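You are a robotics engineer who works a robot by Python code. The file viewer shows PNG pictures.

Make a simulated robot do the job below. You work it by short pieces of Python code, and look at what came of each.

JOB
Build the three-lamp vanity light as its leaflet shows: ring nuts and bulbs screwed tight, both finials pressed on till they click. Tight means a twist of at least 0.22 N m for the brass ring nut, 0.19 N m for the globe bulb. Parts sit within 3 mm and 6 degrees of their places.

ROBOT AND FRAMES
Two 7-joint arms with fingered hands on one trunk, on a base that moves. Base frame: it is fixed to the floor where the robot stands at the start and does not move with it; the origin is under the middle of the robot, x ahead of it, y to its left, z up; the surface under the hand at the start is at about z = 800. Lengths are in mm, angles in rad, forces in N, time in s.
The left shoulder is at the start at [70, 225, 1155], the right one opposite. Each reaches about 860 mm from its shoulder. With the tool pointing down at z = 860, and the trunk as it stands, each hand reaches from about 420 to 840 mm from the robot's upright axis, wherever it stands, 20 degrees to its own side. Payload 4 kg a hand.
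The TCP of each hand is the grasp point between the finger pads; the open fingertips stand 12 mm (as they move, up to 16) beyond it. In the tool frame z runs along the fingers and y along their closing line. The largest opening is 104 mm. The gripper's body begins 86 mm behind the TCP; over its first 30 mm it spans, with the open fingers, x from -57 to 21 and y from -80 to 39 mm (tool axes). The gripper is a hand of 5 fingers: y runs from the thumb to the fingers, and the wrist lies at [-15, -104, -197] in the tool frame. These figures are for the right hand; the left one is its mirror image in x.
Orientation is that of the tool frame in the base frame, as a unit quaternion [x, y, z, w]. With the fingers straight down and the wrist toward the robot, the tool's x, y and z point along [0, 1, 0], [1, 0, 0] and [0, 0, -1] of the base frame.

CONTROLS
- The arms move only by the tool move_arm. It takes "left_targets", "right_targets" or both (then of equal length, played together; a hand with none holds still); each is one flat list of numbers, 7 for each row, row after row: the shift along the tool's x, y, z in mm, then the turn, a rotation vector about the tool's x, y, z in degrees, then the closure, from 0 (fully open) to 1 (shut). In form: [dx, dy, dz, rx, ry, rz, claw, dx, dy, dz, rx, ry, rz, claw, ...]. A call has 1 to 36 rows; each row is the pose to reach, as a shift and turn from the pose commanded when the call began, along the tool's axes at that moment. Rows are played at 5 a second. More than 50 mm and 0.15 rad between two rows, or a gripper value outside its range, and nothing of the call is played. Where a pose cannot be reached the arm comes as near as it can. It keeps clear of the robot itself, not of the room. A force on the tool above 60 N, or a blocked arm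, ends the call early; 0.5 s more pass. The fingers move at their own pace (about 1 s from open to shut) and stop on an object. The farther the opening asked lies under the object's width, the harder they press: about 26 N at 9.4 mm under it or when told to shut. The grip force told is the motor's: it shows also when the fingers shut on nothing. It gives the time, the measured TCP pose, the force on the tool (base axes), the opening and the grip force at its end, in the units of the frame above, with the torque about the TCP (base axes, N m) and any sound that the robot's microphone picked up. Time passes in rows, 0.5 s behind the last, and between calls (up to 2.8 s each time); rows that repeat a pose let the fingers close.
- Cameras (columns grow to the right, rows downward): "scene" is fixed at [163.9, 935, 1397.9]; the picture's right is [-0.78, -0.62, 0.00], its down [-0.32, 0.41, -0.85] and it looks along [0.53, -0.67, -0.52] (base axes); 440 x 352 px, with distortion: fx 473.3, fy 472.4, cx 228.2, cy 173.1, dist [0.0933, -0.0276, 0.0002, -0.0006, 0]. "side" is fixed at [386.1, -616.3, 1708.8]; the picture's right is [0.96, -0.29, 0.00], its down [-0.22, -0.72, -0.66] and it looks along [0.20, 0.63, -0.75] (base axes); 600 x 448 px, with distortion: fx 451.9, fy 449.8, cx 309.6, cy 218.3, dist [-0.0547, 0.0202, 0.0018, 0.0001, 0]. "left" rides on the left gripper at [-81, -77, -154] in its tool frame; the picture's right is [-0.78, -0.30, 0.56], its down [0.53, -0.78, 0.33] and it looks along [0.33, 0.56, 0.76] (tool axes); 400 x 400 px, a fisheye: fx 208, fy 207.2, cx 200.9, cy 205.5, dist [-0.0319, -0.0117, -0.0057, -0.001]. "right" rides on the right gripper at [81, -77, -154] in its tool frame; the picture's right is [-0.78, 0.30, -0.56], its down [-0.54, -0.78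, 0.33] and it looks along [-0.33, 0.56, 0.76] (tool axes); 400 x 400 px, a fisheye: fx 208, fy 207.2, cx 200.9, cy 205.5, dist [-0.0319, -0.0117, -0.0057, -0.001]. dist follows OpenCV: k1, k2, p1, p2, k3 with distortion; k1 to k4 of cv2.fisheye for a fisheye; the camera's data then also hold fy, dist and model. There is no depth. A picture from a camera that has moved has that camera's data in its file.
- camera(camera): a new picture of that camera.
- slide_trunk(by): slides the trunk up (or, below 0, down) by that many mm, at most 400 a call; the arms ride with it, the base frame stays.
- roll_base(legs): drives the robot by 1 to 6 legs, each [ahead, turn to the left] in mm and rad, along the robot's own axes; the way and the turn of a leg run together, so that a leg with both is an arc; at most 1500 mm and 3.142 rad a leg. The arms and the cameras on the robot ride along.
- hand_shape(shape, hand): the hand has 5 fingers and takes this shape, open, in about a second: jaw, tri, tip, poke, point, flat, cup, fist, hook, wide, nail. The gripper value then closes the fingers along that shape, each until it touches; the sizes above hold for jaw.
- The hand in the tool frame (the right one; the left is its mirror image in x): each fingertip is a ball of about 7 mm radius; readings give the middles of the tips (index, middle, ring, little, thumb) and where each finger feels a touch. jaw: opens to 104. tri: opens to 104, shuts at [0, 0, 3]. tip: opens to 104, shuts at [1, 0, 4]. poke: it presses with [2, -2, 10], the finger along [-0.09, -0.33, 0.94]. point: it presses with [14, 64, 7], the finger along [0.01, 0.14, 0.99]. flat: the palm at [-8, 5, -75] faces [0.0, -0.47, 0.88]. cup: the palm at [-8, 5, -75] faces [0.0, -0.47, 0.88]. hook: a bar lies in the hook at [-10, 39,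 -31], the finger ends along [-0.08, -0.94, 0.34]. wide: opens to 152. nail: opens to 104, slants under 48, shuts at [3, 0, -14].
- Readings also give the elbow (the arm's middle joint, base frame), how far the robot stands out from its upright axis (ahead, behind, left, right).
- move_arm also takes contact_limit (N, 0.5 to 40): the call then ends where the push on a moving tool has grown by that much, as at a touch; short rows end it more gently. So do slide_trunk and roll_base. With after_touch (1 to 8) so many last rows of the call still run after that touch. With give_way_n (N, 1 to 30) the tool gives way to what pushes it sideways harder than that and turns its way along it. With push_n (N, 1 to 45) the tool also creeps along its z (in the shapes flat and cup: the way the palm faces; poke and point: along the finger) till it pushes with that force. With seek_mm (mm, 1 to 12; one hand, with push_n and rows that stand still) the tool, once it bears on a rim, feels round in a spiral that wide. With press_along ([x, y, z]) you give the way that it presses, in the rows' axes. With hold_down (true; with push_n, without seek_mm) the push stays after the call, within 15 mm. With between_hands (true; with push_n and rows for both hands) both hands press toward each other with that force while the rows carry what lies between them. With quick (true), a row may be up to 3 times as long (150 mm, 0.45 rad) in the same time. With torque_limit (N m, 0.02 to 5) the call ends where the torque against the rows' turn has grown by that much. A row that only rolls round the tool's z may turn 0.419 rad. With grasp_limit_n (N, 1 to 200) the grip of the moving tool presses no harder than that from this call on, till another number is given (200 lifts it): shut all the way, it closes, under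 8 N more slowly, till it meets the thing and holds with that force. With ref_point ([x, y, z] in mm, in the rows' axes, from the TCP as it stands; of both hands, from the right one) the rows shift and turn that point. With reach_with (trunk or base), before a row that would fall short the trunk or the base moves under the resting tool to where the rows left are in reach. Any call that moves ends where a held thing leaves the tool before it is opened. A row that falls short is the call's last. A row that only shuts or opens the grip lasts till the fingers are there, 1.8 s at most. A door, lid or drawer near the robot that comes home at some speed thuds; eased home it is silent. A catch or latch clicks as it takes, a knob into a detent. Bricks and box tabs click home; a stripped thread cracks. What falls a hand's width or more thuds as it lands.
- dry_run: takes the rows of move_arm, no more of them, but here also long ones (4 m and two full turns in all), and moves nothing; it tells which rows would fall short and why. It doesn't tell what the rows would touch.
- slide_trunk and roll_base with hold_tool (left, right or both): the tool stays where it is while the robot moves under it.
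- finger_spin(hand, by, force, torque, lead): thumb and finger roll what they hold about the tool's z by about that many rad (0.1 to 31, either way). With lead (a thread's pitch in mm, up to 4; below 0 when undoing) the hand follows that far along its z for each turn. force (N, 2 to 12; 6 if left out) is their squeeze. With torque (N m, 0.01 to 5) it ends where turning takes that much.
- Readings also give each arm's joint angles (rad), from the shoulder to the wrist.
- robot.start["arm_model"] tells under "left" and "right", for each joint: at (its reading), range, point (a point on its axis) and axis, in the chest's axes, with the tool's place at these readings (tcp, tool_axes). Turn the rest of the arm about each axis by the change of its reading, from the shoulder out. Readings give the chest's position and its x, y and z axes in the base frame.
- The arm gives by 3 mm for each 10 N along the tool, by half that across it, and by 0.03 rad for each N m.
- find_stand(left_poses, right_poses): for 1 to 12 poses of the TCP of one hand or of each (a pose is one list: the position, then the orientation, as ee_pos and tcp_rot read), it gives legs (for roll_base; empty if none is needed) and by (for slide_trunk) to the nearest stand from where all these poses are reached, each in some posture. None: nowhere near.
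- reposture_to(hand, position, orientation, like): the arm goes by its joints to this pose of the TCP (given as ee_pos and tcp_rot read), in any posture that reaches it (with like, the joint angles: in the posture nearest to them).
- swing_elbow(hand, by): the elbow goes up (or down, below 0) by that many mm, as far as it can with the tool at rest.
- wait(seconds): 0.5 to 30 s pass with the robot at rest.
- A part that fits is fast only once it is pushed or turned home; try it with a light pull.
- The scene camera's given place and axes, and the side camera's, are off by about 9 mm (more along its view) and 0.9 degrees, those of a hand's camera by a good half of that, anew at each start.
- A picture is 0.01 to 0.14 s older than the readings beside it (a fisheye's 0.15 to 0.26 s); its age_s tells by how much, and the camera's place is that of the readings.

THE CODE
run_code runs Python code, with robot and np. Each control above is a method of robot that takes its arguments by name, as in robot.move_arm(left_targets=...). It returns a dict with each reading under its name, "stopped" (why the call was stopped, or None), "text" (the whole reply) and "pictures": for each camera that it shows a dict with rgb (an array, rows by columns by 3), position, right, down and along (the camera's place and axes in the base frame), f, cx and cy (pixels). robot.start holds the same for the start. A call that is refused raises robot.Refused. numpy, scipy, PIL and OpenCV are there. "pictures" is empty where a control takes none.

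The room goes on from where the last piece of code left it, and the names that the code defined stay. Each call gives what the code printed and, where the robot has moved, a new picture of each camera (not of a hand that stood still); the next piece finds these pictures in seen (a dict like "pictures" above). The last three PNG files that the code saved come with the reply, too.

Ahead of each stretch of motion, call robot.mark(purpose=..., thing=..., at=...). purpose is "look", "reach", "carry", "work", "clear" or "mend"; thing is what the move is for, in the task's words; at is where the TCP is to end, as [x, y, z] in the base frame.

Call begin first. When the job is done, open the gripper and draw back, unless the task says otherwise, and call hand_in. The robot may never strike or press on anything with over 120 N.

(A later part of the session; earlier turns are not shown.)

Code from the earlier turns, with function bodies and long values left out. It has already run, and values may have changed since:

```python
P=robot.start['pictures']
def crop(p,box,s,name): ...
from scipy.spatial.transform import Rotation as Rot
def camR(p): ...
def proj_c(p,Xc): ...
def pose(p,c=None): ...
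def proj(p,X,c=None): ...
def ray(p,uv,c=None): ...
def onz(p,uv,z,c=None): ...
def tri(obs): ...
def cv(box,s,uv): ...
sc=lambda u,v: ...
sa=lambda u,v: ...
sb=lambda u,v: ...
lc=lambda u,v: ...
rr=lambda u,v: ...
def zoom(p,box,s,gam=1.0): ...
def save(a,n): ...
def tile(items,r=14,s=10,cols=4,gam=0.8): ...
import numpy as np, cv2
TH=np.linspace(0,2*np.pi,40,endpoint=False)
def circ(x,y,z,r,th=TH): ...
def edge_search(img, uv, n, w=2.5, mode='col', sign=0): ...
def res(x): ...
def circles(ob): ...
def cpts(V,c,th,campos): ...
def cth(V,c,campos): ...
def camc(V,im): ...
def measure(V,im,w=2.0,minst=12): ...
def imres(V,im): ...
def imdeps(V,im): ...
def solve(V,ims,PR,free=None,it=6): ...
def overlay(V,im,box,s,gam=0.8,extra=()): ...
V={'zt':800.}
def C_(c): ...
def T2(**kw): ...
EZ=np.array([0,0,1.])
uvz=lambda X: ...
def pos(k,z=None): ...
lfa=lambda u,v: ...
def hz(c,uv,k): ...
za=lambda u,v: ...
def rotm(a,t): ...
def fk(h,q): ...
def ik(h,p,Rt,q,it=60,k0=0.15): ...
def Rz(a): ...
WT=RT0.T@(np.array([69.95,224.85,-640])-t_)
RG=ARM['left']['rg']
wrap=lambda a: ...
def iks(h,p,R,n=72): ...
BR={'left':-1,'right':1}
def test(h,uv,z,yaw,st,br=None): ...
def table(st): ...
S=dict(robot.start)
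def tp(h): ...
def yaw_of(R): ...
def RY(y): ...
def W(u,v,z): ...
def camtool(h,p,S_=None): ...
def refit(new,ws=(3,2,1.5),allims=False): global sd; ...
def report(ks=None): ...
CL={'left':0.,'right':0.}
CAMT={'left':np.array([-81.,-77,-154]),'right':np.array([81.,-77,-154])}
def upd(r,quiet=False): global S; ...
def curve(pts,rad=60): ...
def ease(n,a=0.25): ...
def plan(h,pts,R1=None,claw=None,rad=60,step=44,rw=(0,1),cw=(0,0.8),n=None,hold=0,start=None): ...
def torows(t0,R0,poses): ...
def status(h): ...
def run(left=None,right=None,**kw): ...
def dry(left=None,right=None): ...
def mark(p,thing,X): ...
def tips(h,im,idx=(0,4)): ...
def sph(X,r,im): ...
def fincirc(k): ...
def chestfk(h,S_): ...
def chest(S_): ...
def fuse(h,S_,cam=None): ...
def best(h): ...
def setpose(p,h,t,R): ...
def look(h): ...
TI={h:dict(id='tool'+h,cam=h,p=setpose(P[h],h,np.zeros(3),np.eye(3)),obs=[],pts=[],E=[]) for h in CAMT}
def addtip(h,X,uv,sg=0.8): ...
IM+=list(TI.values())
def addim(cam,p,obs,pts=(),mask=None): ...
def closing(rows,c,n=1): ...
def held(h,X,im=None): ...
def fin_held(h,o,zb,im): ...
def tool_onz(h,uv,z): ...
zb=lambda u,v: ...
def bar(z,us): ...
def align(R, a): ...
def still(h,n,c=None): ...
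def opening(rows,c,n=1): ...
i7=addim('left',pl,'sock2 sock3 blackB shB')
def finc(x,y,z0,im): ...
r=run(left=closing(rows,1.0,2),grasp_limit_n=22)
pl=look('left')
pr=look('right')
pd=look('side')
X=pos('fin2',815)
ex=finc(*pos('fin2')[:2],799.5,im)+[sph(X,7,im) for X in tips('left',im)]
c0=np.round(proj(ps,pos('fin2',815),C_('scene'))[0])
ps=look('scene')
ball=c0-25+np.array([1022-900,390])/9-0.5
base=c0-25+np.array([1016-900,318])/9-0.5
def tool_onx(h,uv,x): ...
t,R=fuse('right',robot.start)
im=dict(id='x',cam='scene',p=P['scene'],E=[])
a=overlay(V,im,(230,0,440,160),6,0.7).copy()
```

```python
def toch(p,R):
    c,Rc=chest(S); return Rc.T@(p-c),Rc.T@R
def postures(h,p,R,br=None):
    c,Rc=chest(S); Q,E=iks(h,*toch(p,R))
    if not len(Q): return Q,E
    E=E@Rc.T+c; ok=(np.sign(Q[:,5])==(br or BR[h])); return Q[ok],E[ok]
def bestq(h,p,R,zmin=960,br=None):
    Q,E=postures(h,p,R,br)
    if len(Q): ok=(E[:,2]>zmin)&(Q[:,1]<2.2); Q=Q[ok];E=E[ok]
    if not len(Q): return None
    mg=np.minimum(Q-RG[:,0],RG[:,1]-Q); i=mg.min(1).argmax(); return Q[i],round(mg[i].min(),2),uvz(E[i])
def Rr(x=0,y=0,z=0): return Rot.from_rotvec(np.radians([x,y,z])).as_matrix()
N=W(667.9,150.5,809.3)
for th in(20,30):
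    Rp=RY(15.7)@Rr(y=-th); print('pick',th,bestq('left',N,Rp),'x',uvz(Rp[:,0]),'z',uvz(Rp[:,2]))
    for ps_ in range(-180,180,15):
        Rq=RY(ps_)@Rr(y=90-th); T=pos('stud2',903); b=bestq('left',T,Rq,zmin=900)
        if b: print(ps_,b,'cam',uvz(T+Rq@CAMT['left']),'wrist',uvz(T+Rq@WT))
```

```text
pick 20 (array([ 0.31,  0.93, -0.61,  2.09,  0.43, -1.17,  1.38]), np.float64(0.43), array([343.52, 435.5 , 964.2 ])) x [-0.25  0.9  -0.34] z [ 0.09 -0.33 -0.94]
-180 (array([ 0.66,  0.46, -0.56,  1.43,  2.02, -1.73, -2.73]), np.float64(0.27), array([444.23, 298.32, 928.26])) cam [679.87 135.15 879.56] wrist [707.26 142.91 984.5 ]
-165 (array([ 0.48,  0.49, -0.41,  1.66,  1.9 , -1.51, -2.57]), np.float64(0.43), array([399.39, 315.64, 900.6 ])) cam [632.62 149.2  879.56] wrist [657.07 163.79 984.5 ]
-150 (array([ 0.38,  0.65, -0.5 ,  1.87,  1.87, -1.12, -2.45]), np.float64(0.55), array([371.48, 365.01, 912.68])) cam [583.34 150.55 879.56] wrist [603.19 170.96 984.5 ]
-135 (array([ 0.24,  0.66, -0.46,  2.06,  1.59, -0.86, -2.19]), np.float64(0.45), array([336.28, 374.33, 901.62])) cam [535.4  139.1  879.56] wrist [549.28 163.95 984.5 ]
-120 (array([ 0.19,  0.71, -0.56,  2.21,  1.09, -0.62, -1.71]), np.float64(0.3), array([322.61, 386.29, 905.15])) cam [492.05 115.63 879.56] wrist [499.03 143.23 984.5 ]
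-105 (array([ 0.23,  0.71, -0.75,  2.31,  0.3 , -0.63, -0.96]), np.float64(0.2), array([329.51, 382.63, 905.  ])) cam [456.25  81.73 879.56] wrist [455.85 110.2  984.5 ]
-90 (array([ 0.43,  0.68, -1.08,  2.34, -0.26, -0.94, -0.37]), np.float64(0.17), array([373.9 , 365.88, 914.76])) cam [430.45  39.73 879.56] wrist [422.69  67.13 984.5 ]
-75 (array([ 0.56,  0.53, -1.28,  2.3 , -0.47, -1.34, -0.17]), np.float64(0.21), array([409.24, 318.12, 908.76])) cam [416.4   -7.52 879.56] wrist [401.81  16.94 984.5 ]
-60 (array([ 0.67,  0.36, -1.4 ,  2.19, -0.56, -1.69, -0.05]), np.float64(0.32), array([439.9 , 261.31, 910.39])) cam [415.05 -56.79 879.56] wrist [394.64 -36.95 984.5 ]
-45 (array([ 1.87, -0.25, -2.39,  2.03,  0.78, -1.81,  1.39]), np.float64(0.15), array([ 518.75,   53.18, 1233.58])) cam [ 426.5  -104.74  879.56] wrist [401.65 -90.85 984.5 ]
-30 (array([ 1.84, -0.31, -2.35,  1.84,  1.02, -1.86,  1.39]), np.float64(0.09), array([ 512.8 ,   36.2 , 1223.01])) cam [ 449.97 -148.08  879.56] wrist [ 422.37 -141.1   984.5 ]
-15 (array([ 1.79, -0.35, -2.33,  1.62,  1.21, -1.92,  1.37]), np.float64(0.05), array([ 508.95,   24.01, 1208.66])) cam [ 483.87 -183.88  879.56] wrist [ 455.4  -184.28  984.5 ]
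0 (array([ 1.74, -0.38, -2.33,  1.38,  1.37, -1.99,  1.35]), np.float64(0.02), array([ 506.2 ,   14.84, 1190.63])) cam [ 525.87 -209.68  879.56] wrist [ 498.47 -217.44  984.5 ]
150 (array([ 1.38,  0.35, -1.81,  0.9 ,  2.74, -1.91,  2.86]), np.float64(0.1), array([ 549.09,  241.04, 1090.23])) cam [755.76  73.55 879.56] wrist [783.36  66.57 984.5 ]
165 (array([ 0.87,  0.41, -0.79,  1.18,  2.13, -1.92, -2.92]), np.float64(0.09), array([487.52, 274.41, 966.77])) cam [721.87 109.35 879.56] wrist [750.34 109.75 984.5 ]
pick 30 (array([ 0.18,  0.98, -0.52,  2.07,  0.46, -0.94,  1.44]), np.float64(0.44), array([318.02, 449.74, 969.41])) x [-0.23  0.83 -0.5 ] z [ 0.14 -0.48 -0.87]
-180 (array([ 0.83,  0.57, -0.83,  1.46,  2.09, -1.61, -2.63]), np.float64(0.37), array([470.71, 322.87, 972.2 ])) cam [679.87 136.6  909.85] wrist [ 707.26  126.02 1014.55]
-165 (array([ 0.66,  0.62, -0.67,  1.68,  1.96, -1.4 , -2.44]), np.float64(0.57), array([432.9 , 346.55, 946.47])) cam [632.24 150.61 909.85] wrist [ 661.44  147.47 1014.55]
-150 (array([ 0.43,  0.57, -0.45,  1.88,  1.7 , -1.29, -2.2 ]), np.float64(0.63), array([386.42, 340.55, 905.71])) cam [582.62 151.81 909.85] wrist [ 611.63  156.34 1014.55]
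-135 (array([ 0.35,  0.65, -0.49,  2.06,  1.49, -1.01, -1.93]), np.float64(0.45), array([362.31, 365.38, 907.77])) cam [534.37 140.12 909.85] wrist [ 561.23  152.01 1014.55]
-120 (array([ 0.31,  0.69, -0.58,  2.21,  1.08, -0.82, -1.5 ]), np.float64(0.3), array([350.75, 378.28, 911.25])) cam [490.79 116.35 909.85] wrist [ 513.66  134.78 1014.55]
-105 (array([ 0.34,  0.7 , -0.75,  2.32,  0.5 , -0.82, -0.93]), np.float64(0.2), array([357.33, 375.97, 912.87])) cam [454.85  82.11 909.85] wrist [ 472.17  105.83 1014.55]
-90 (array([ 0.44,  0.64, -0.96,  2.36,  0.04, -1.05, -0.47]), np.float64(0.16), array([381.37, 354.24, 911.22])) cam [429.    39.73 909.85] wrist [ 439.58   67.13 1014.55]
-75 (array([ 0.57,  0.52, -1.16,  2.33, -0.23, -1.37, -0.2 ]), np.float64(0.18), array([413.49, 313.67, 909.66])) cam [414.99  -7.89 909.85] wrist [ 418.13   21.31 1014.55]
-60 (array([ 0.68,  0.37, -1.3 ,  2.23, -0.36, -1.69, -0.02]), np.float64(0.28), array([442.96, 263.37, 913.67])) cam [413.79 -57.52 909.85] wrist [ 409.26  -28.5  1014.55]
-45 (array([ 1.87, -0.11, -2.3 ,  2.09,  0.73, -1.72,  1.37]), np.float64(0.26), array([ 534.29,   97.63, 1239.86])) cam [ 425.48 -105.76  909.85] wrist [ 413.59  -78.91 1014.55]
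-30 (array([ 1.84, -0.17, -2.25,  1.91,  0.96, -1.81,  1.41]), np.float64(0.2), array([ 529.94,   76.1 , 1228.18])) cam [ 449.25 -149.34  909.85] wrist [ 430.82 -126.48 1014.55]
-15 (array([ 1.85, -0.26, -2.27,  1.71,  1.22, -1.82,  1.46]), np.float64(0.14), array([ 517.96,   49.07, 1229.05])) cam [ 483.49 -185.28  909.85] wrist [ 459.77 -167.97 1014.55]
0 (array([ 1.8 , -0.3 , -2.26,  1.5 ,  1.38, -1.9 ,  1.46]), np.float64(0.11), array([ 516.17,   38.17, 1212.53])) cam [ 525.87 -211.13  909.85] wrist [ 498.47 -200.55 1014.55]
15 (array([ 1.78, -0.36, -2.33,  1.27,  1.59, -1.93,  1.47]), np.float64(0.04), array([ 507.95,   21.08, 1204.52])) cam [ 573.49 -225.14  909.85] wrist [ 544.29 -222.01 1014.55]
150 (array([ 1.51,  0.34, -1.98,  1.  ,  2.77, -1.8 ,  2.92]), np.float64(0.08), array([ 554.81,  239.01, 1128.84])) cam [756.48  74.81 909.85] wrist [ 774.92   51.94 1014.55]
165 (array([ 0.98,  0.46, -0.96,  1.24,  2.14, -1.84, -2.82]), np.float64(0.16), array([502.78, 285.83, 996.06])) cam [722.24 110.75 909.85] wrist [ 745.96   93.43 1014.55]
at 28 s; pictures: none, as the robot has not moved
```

```python
def planR(h,pts,Rs,claw=None,rad=60,step=44,cw=(0,0.8),n=None,hold=0,rs=0.135,start=None):
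    # Rs: function of s in [0,1] giving the tool's orientation
    t0,R0=start or best(h); C,L=curve([t0]+list(pts),rad); ss=np.linspace(0,1,201)
    RR=[Rs(s) for s in ss]; da=np.array([Rot.from_matrix(RR[i+1]@RR[i].T).magnitude() for i in range(200)])
    cost=np.r_[0,np.cumsum(np.maximum(L[-1]/200/step,da/rs))]; n=max(n or 0,int(np.ceil(cost[-1]/0.85)))
    c0=CL[h]; c1=c0 if claw is None else claw; poses=[]
    for x in np.interp(ease(n,0.15)*cost[-1],cost,ss):
        poses.append((np.array([np.interp(x*L[-1],L,C[:,i]) for i in range(3)]),Rs(x),c0+(c1-c0)*np.clip((x-cw[0])/(cw[1]-cw[0]),0,1)))
    return torows(t0,R0,poses+[poses[-1]]*hold)
def slerp(R0,R1,a=0,b=1):
    rv=Rot.from_matrix(R1@R0.T).as_rotvec()
    def f(s):
        x=np.clip((s-a)/(b-a),0,1); x=x*x*(3-2*x); return Rot.from_rotvec(rv*x).as_matrix()@R0
    return f
t,R=best('left'); Rp=RY(15.7)@Rr(y=-20); T=N+Rp[:,1]*21+[0,0,85]; print(uvz(T))
rows=planR('left',[np.r_[t[:2],945],np.r_[T[:2],945],T],slerp(R,Rp,0.3,0.85),claw=0.40,rad=35,cw=(0.45,0.9),step=35); print(len(rows)); dry(left=rows)
mark('mend','second finial',T); r=run(left=rows); pl=look('left')
i8=addim('left',pl,'sock2 sock1 shA shB'); refit([i8],(3,2,1.5)); report(['sock1','sock2','shA'])
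save(overlay(V,i8,(120,100,400,380),4),'a.png'); save(zoom(pl,(190,210,270,290),13,0.7),'b.png')
```

```text
[688.12 156.18 894.3 ]
20
DRY every row is in reach
left fingertips at the last pose, as now bent (base frame): [[570.0, 422.0, 894.0], [545.0, 443.0, 947.0], [532.0, 455.0, 948.0], [523.0, 464.0, 948.0], [561.0, 424.0, 893.0]]
STOPPED: stopped in row 2 (left hand): the held thing left the tool; the commanded pose is now the measured one
left uvz [655.91 112.52 816.82] yaw -93.1 tilt [ 2.77 -4.56] F [-0.6 -0.7 -0.1] T [ 0.   -0.02 -0.02] open 6.4 grip 22.6
   tips [-3.   3.3  1. ] [  8.6  -1.6 -58.4] [ 3.7 -2.6  0.4] q [ 0.56  0.76 -0.54  1.65  1.51 -1.36 -1.06] elbow [405.31 386.67 954.8 ]
   left_touch : [None, None, [31.2, 17.6, -29.1], None, None]
   left joints allow a turn about the tool's z of : [2.443, -2.793]
   stopped in row 2 (left hand) : the held thing left the tool; the commanded pose is now the measured one
zt 798.52 sock.h 104.76
scene [ 6.56  3.15 10.02] [ 0.24 -0.33  0.71]
side [  2.8   -0.43 -12.12] [ 0.09  0.18 -0.71]
left [ 4.03 -2.84  2.31] [ 0.46 -0.13 -0.36]
right [2.41 7.77 5.56] [ 0.11  0.15 -0.04]
sock1 [512.27 219.31]±0.5; sock2 [511.99  48.  ]±0.5; shA [752.8   68.72]±0.6
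at 31 s; pictures: scene, left, side, a.png, b.png
```

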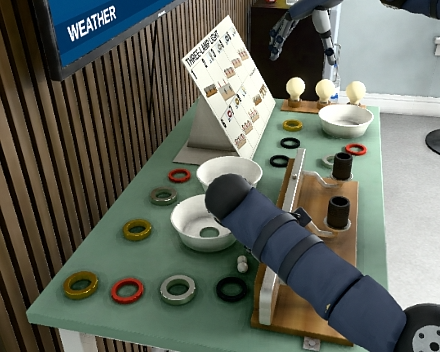

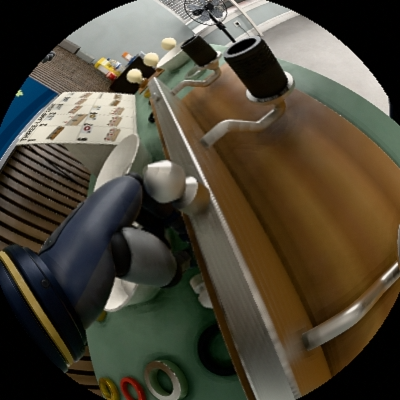

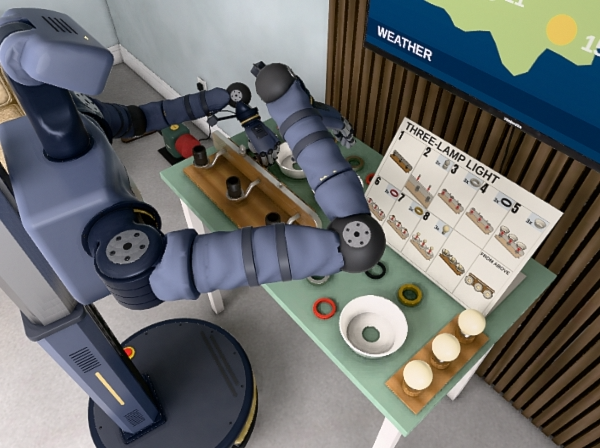

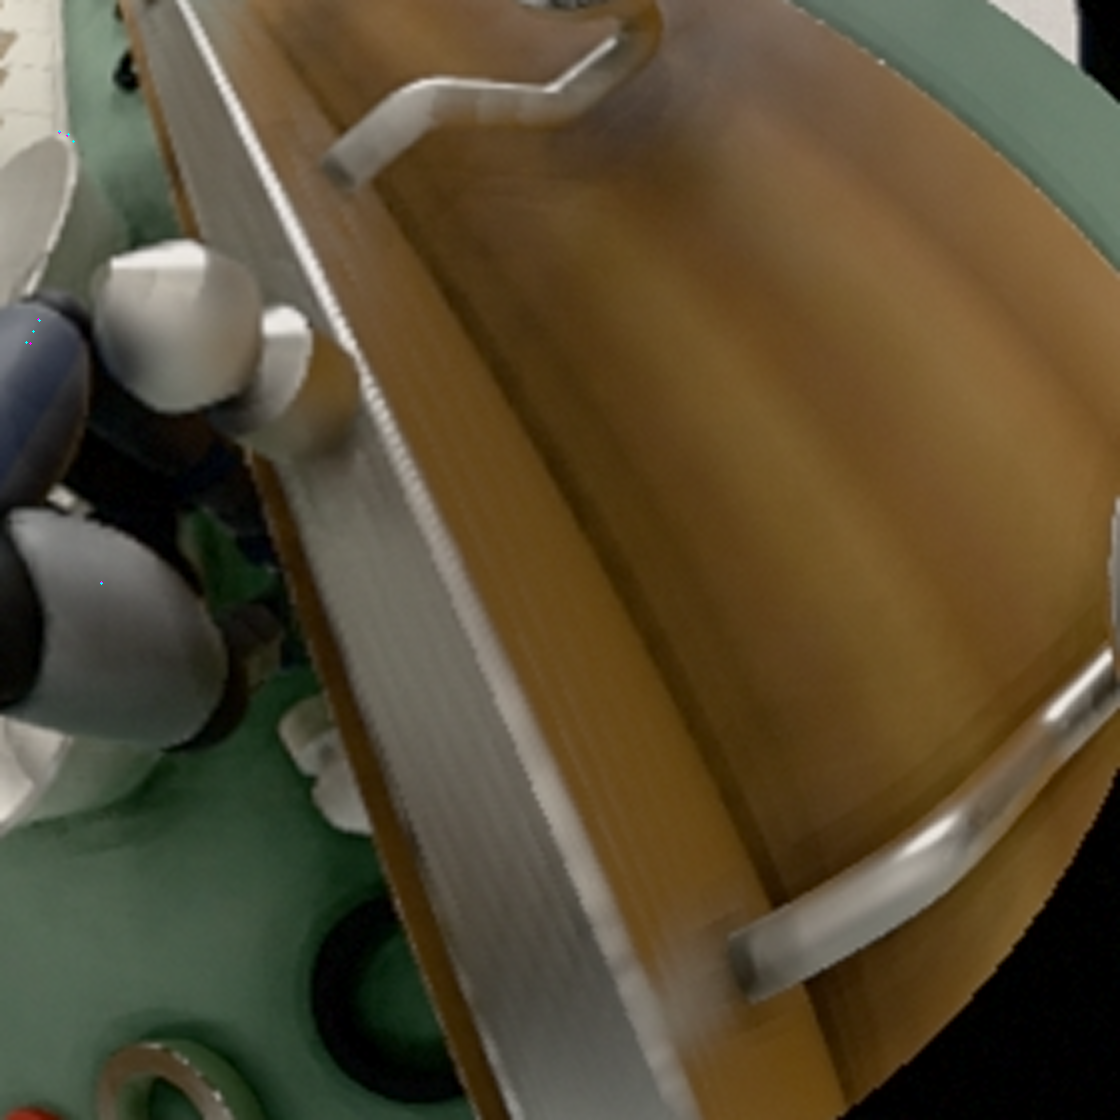

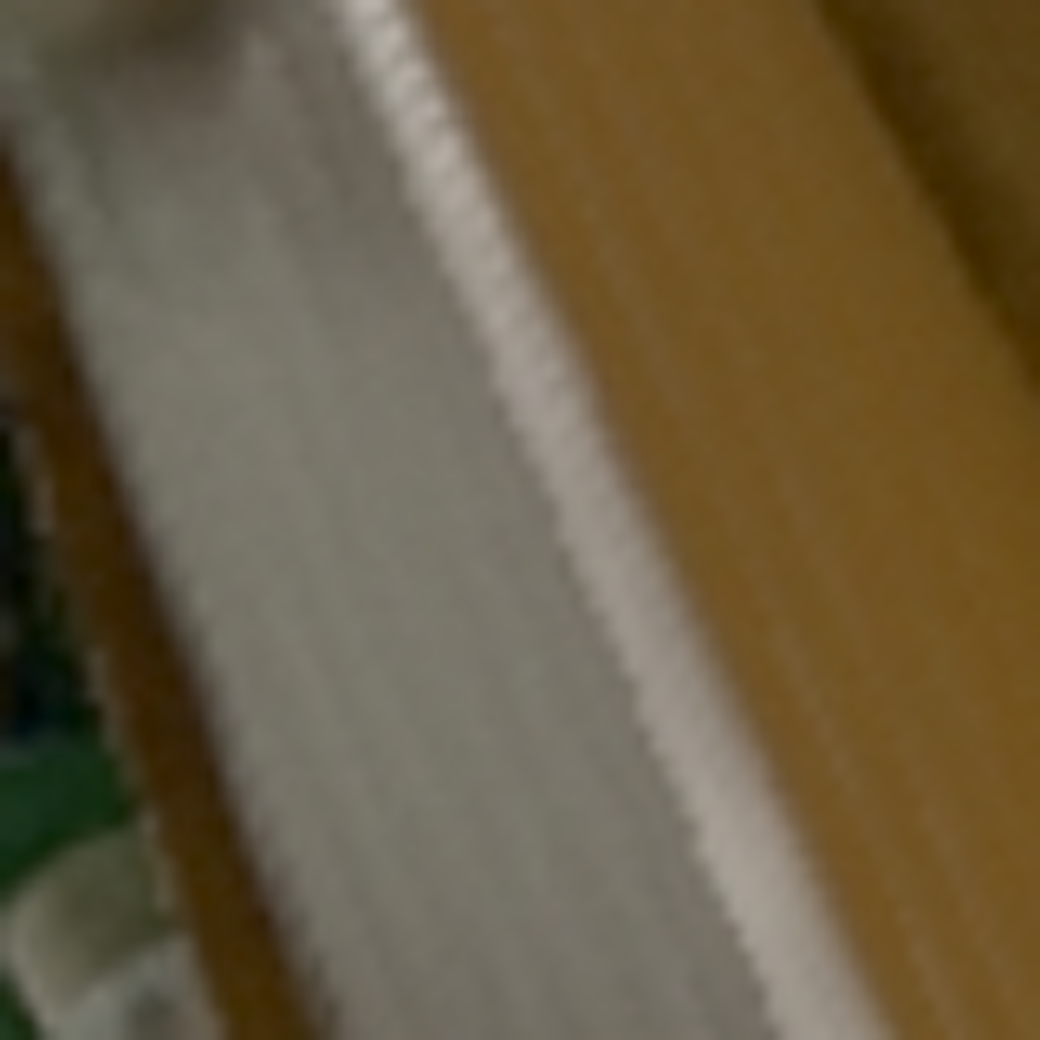

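```python
IM.remove(i8); CL['left']=1.0
t,R=best('left')
rows=planR('left',[np.r_[t[:2],945],np.r_[T[:2],945],T],slerp(R,Rp,0.3,0.85),claw=0.40,rad=35,cw=(0.2,0.9),step=35); print(len(rows))
mark('mend','second finial',T); r=run(left=rows); pl=look('left')
if not r['stopped']:
    i8=addim('left',pl,'sock2 sock1 shA shB'); refit([i8],(3,2,1.5)); report(['sock1','sock2','shA'])
    save(overlay(V,i8,(120,100,400,380),4),'a.png'); save(zoom(pl,(190,210,270,290),13,0.7),'b.png')
```

```text
20
left uvz [687.8  156.09 894.84] yaw 15.7 tilt [  5.44 -18.87] F [ 0.3  0.1 -0.4] T [0.04 0.02 0.03] open 62.3 grip 0.1
   tips [ 0.9 37.7  3.4] [  9.8  -4.4 -47.7] [  0.4 -38.4   2.8] q [ 0.38  0.8  -0.34  2.13  0.56 -1.45  1.15] elbow [366.1  404.06 942.2 ]
   left joints allow a turn about the tool's z of : [4.014, -1.745]
zt 799.31 sock.h 104.63
scene [ 7.48  2.77 10.15] [ 0.22 -0.36  0.68]
side [  2.49  -1.05 -10.87] [ 0.09  0.15 -0.74]
left [ 4.44 -2.84  1.81] [ 0.43 -0.17 -0.37]
right [2.19 7.71 5.19] [ 0.13  0.11 -0.08]
sock1 [511.63 219.39]±0.4; sock2 [511.54  48.41]±0.4; shA [752.11  69.41]±0.6
at 36 s; pictures: scene, left, side, a.png, b.png
```

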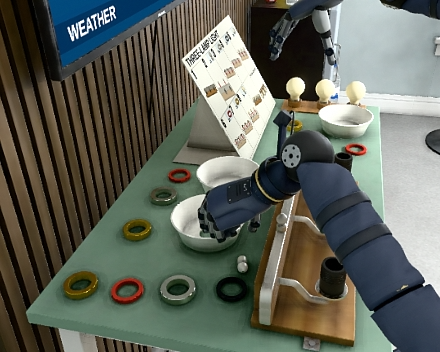

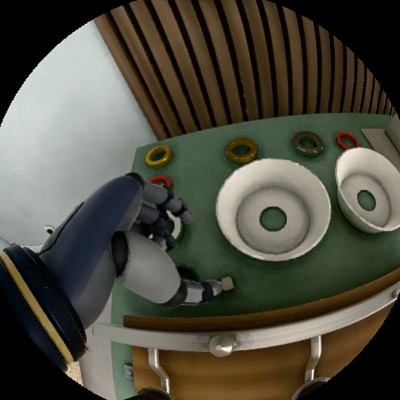

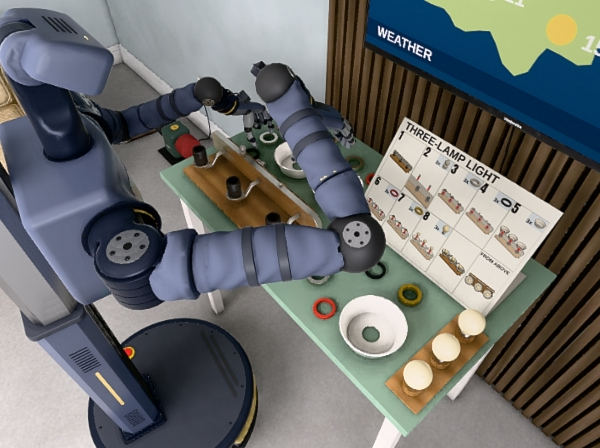

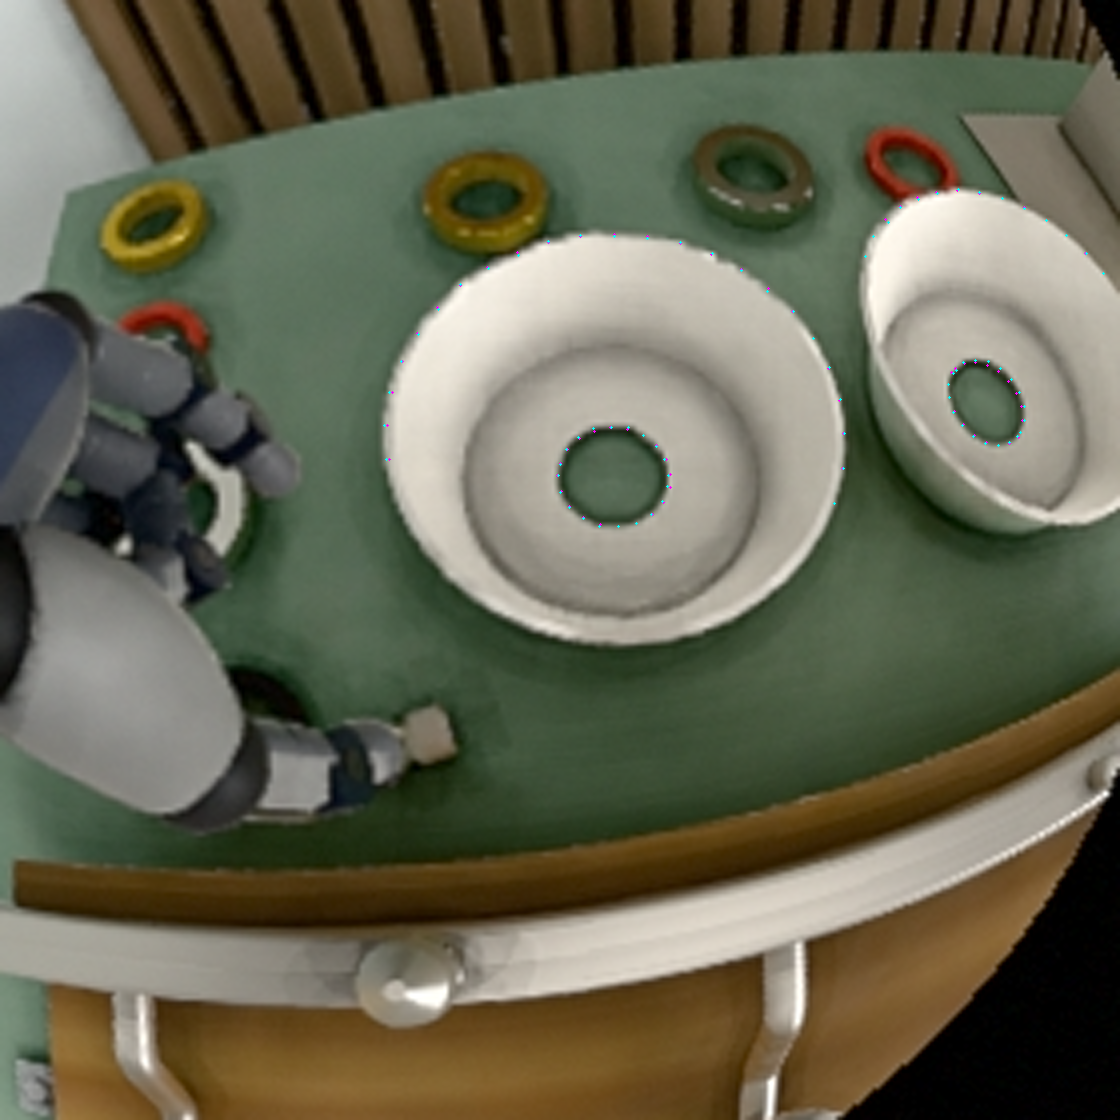

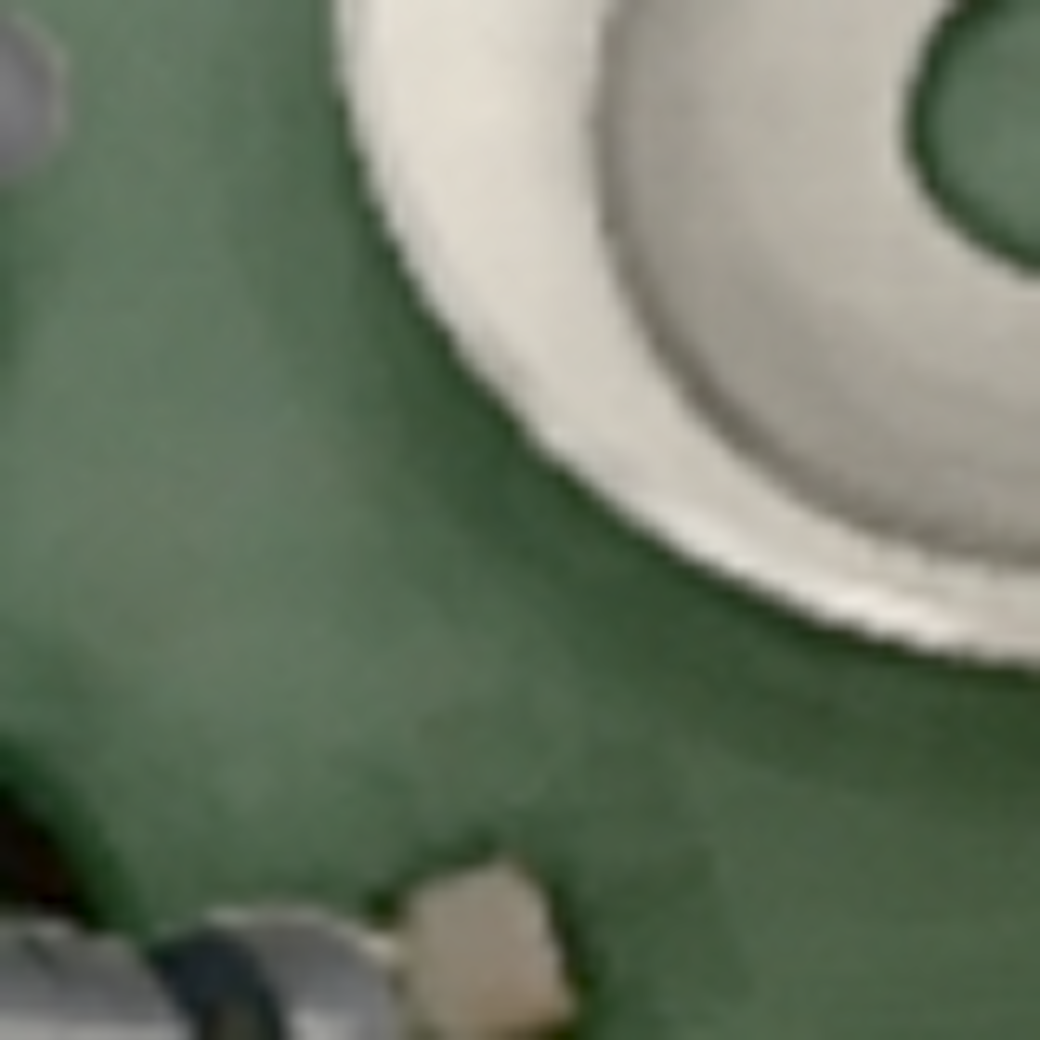

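```python
ps=look('scene'); isc=dict(id='x',cam='scene',p=ps,E=[])
def fin_any(B,d,im):
    d=d/np.linalg.norm(d); e1=np.cross(d,[0.3,0.2,0.93]); e1/=np.linalg.norm(e1); e2=np.cross(d,e1); c=np.cos(TH)[:,None]*e1+np.sin(TH)[:,None]*e2
    return [B+9*c,B+11.5*d+9*c,sph(B+22.5*d,9.3,im),np.array([B+33.5*d])]
zz=808.8
a1=onz(i8['p'],[cv((190,210),13,q) for q in[(515,858),(575,1005),(400,905)]],zz,camc(V,i8)); print([uvz(x) for x in a1])
ballw=onz(ps,cv((215,225),13,(360,550)),zz,C_('scene'))[0]; tipw=onz(ps,cv((215,225),13,(362,604)),zz,C_('scene'))[0]; print(uvz(ballw),uvz(tipw))
B=(a1[0]+a1[1])/2; d=ballw-B; print(uvz(B),uvz(d),np.degrees(np.arctan2(-uvz(d)[0],uvz(d)[1])))
save(np.hstack([overlay(V,i8,(195,265,245,305),14,0.8,extra=fin_any(B,d,i8)),overlay(V,isc,(222,245,262,285),14,0.8,extra=fin_any(B,d,isc))]),'a.png')
def armclear(h,p,R,elz):
    Q,E=postures(h,p,R); ok=Q[:,1]<2.2; Q=Q[ok];E=E[ok]
    t,Rc=best(h); q0=np.array(S[h+'_joint angles']); i=(np.abs(E[:,2]-elz)+20*np.abs(Q-q0).sum(1)).argmin(); el=E[i]; wr=p+R@(WT*[1 if h=='left' else -1,1,1])
    seg=np.linspace(el,wr,30); o=[]
    for k,z in(('sock1',904),('sock2',904),('sock3',904),('stud1',922),('stud2',922)):
        X=pos(k,z); dd=seg-X; hd=np.maximum(np.hypot(dd[:,0],dd[:,1])-18,0); o.append(np.hypot(hd,np.maximum(dd[:,2],0)).min())
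    print('elbow',uvz(el),'wrist',uvz(wr),'q',Q[i],'axis distance',np.array(o))
for ez in(880,920,980,1040): armclear('left',N+Rp[:,1]*21+[0,0,3],Rp,ez)
```

```text
[array([678.42, 137.93, 808.8 ]), array([663.05, 133.22, 808.8 ]), array([674.92, 149.39, 808.8 ])]
[665.07 157.72 808.8 ] [662.47 167.96 808.8 ]
[670.73 135.57 808.8 ] [-5.67 22.14  0.  ] 14.358603936254607
elbow [319.08 363.87 887.84] wrist [565.56 206.39 992.47] q [ 0.17  0.6  -0.23  2.02  0.38 -1.31  0.98] axis distance [ 61.08 173.26 326.67  94.27 238.61]
elbow [331.62 396.3  916.91] wrist [565.56 206.39 992.47] q [ 0.22  0.74 -0.37  2.02  0.42 -1.25  1.13] axis distance [ 71.37 173.26 326.67  94.27 238.61]
elbow [354.91 433.47 968.72] wrist [565.56 206.39 992.47] q [ 0.38  0.93 -0.63  2.02  0.47 -1.15  1.35] axis distance [ 85.38 173.26 326.67  94.27 238.61]
elbow [ 382.13  454.69 1027.17] wrist [565.56 206.39 992.47] q [ 0.67  1.08 -1.03  2.02  0.5  -1.05  1.58] axis distance [ 93.85 173.26 326.67  94.27 238.61]
at 36 s; pictures: a.png
```

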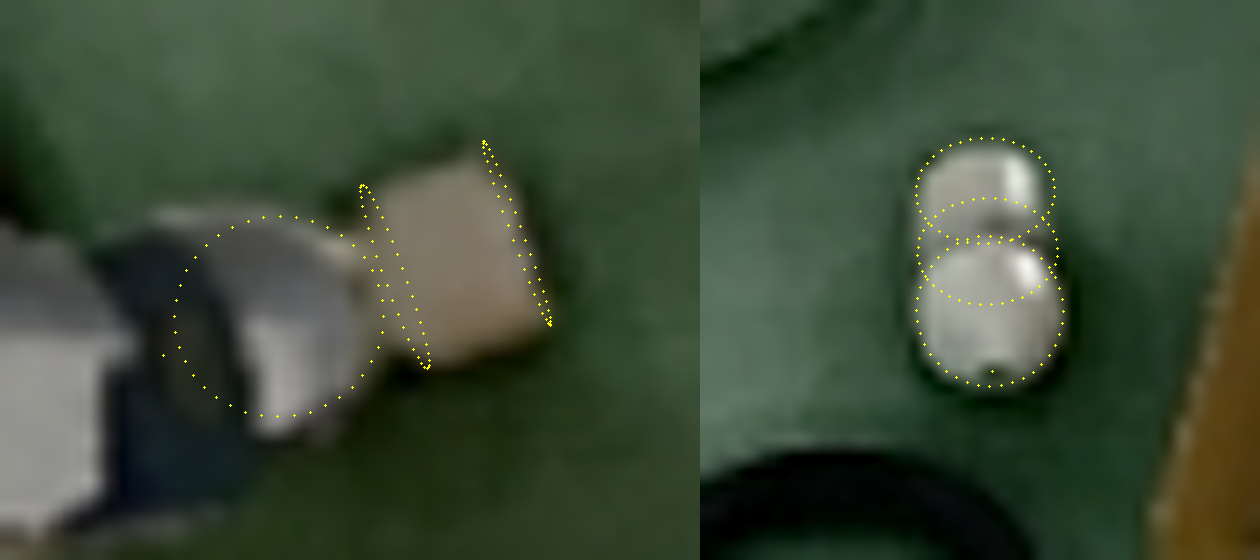

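```python
mark('mend','second finial',best('left')[0]); r=upd(robot.swing_elbow(hand='left',by=80)); look('left'); status('left')
dd=d/np.linalg.norm(d); N=B+14.3*dd; Rp=RY(14.8)@Rr(y=-20); tipc=np.array([0.4,0,3.1])
T=N+Rp[:,1]*19.5-Rp@tipc; print(uvz(T))
mark('mend','second finial',T); r=run(left=plan('left',[T+[0,0,14]],Rp,step=22))
look('left'); r=run(left=plan('left',[T+[0,0,-3]],Rp,step=3.5),contact_limit=2.5); pl=look('left')
im=dict(id='x',cam='left',p=pl,E=[]); print([uvz(x) for x in tips('left',im)],uvz(N))
save(overlay(V,im,(160,200,260,310),10,0.7,extra=fin_any(B,d,im)+[sph(X,7,im) for X in tips('left',im)]),'a.png')
```

```text
left uvz [688.29 156.05 894.51] yaw 15.7 tilt [  5.51 -18.78] F [ 0.4 -0.1 -0.7] T [ 0.    0.02 -0.01] open 62.3 grip 0.0
   tips [ 0.9 37.7  3.4] [  9.8  -4.4 -47.7] [  0.4 -38.4   2.8] q [ 0.63  1.05 -0.72  2.13  0.66 -1.28  1.41] elbow [ 380.42  454.07 1020.3 ]
[685.87 155.07 811.85]
left uvz [684.68 154.55 825.1 ] yaw 14.7 tilt [  4.94 -18.95] F [ 0.4  0.1 -0.4] T [ 0.01  0.02 -0.01] open 62.3 grip 0.0
   tips [ 0.9 37.7  3.4] [  9.8  -4.4 -47.7] [  0.4 -38.4   2.8] q [ 0.49  1.02 -0.77  2.05  0.52 -1.12  1.42] elbow [365.09 445.47 994.7 ]
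   left joints allow a turn about the tool's z of : [0.698, -1.92]
STOPPED: stopped in row 7 (left hand): the force on the tool changed by as much as was asked; the commanded pose now lies on the row's line, as far along as the tool got
left uvz [686.88 155.24 812.16] yaw 14.6 tilt [  4.77 -18.88] F [0.8 0.7 0.3] T [ 0.02  0.01 -0.02] open 63.5 grip 0.1
   tips [ 0.9 37.7  3.4] [  9.8  -4.4 -47.7] [  0.4 -38.4   2.8] q [ 0.48  1.   -0.78  2.02  0.5  -1.1   1.42] elbow [364.99 443.54 993.5 ]
   left_touch : [None, None, None, None, [6.5, -42.5, 11.2]]
   left joints allow a turn about the tool's z of : [0.698, -1.92]
   stopped in row 7 (left hand) : the force on the tool changed by as much as was asked; the commanded pose now lies on the row's line, as far along as the tool got
[array([723.61, 164.41, 808.97]), array([650.04, 144.96, 809.86])] [667.19 149.43 808.8 ]
at 40 s; pictures: scene, left, side, a.png
```

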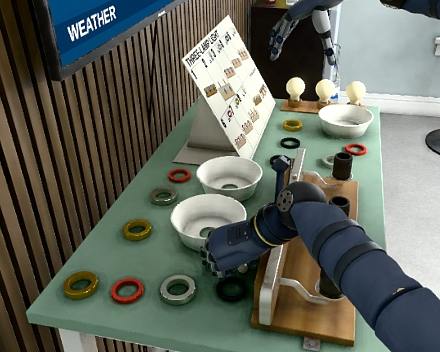

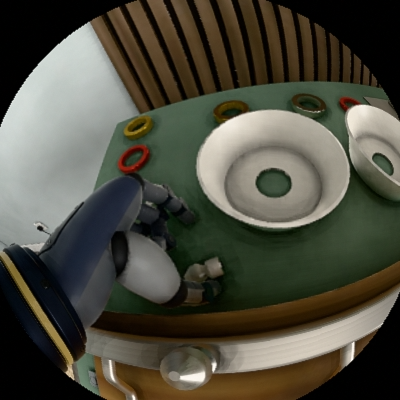

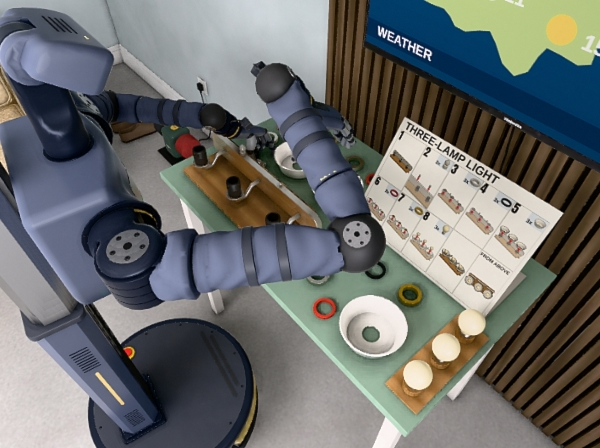

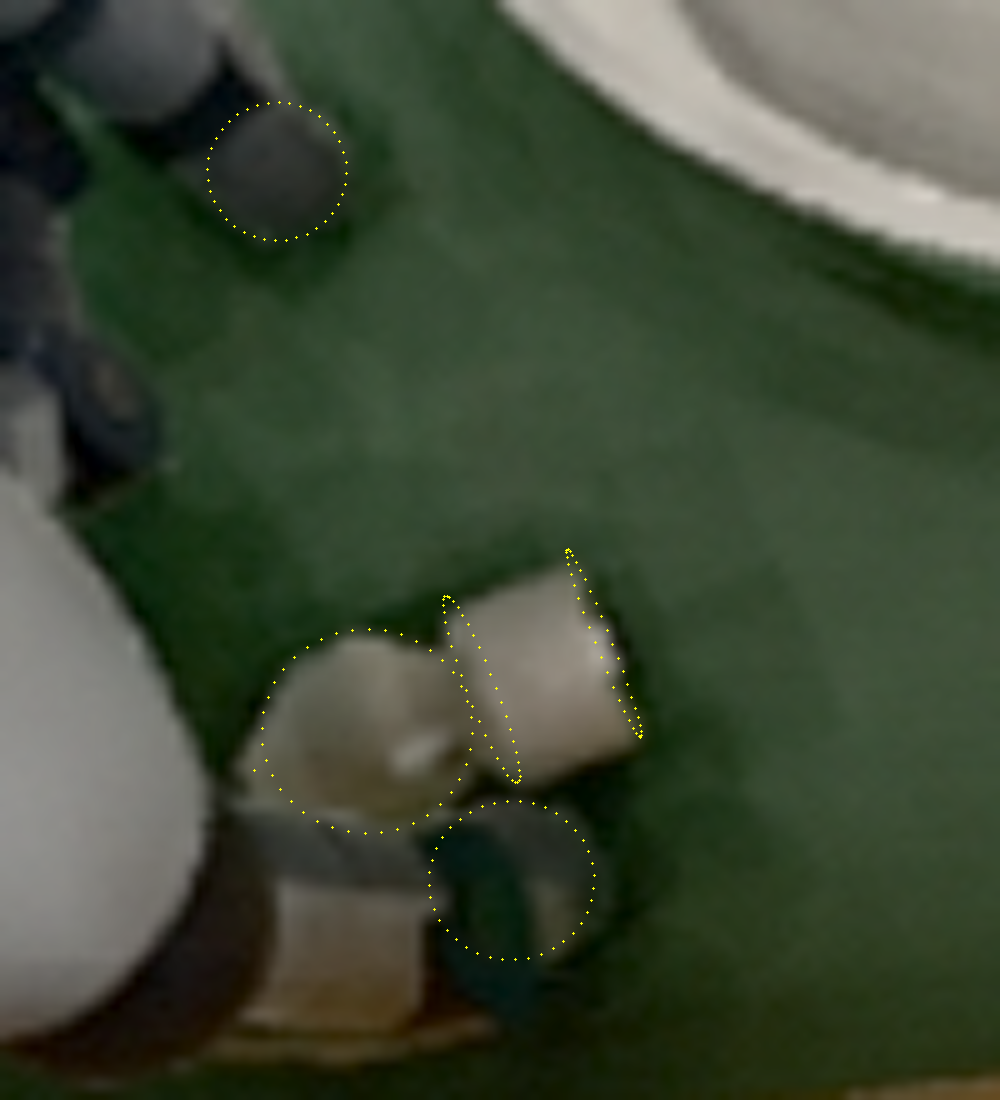

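```python
rows=np.array([[0,-2.5,0,0,0,0,0.48],[0,-5,0,0,0,0,0.57],[0,-7.5,0,0,0,0,0.66],[0,-9.5,0,0,0,0,0.73],[0,-11,0,0,0,0,0.79],[0,-11,0,0,0,0,1.0],[0,-11,0,0,0,0,1.0]])
mark('mend','second finial',best('left')[0]-11*best('left')[1][:,1]); r=run(left=rows,grasp_limit_n=7); pl=look('left')
im=dict(id='x',cam='left',p=pl,E=[]); print([uvz(x) for x in tips('left',im)])
save(overlay(V,im,(160,200,260,290),11,0.7,extra=[sph(X,7,im) for X in tips('left',im)]),'a.png')
```

```text
left uvz [675.91 152.33 813.26] yaw 14.7 tilt [  5.   -18.96] F [0.1 0.8 1. ] T [-0.01 -0.03  0.04] open 18.5 grip 4.2
   tips [-0.3 12.6  2.4] [  7.9  -4.8 -54.5] [ -0.5 -14.6   1.5] q [ 0.45  1.01 -0.77  2.06  0.47 -1.11  1.45] elbow [361.08 448.03 993.7 ]
   left_mean force : [-0.13, 0.4, 0.59]
   left_touch : [[-1.2, 8.2, 4.1], None, None, None, [-0.9, -8.2, 4.6]]
   right_mean force : [0.08, 0.07, 0.13]
   left joints allow a turn about the tool's z of : [0.698, -1.92]
[array([688.24, 154.57, 811.28]), array([661.89, 147.79, 812.16])]
at 42 s; pictures: scene, left, side, a.png
```

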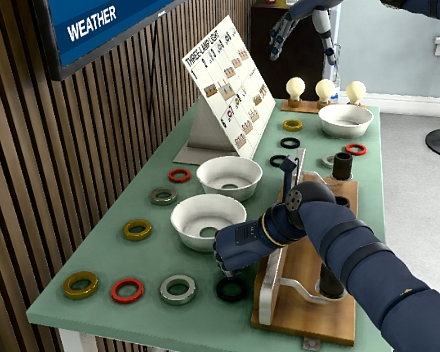

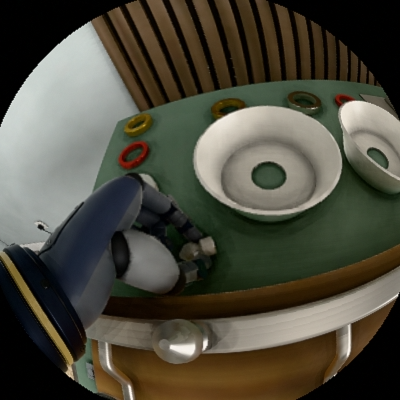

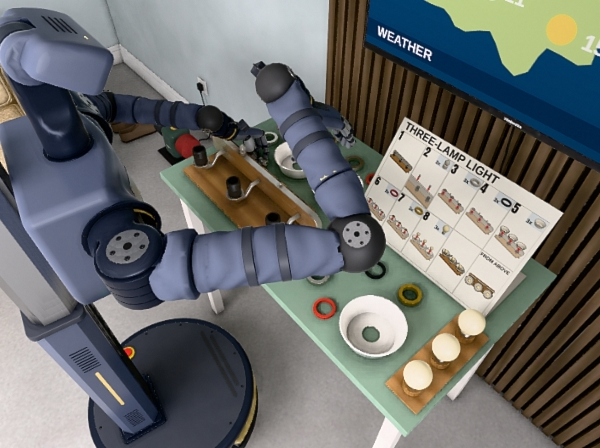

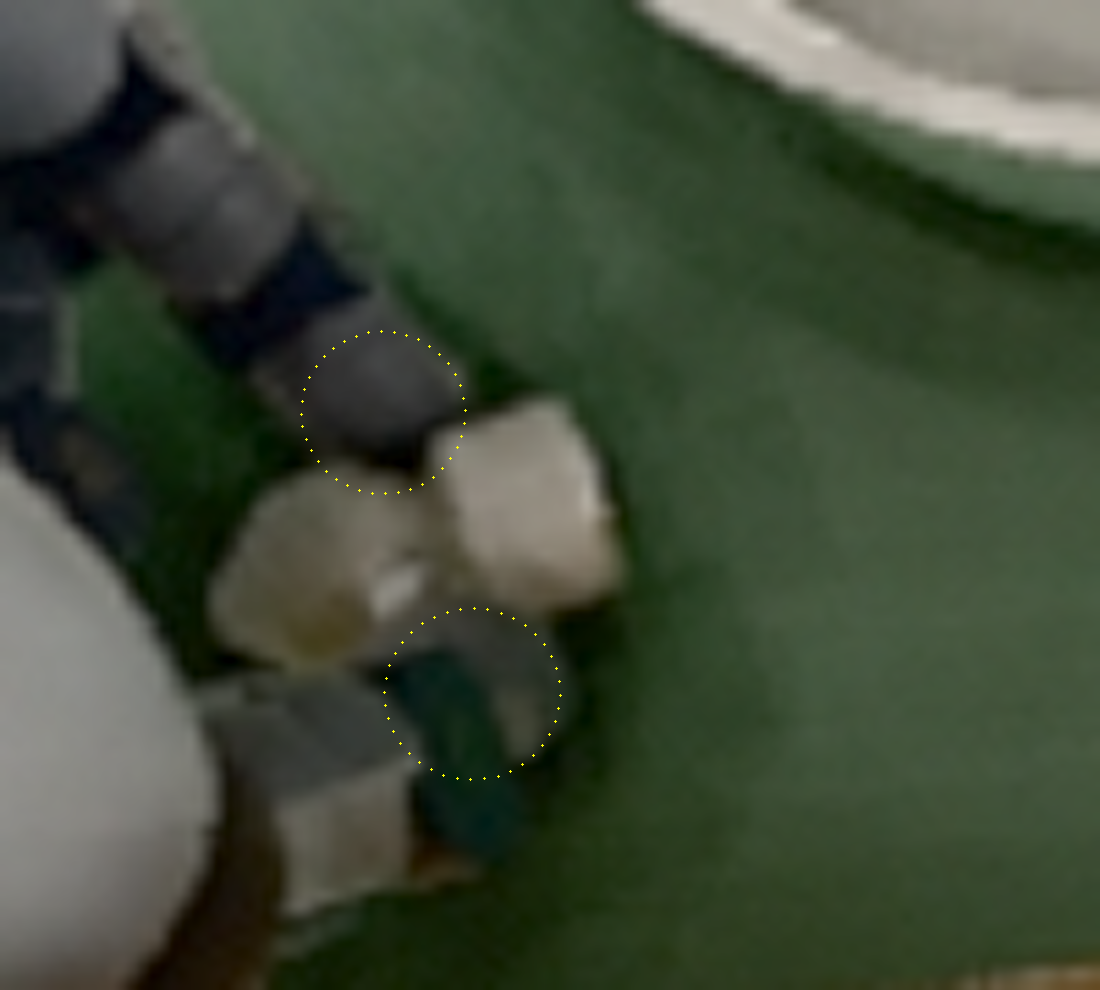

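```python
mark('mend','second finial',best('left')[0]-[0,0,2.5])
t,R=best('left'); dn=R.T@(-EZ)
rows=np.array([np.r_[0*dn,0,0,0,0.77],np.r_[2*dn,0,0,0,0.77],np.r_[3*dn,0,0,0,0.77],np.r_[3.2*dn,0,0,0,1.0],np.r_[3.2*dn,0,0,0,1.0],np.r_[3.2*dn,0,0,0,1.0]])
r=run(left=rows,grasp_limit_n=7.5); pl=look('left')
im=dict(id='x',cam='left',p=pl,E=[]); print([uvz(x) for x in tips('left',im)])
save(overlay(V,im,(160,200,260,290),11,0.7,extra=[sph(X,7,im) for X in tips('left',im)]),'a.png')
```

```text
left uvz [676.81 151.88 812.67] yaw 14.7 tilt [  5.02 -19.02] F [-1.4 -1.1  5.5] T [-0.06  0.07  0.  ] open 10.3 grip 7.8
   tips [-1.2 10.1  4.6] [  9.4  -2.6 -55.9] [  0.8 -13.9   3.2] q [ 0.45  1.01 -0.77  2.06  0.47 -1.11  1.45] elbow [359.18 448.44 993.6 ]
   left_mean force : [-1.94, -0.86, 5.24]
   left_touch : [[-1.6, 5.9, 3.5], None, None, None, [1.0, -11.9, 6.0]]
   right_mean force : [-0.16, -0.13, -0.31]
   left joints allow a turn about the tool's z of : [0.698, -1.92]
[array([687.07, 151.29, 809.2 ]), array([663.26, 147.49, 809.8 ])]
at 45 s; pictures: scene, left, side, a.png
```

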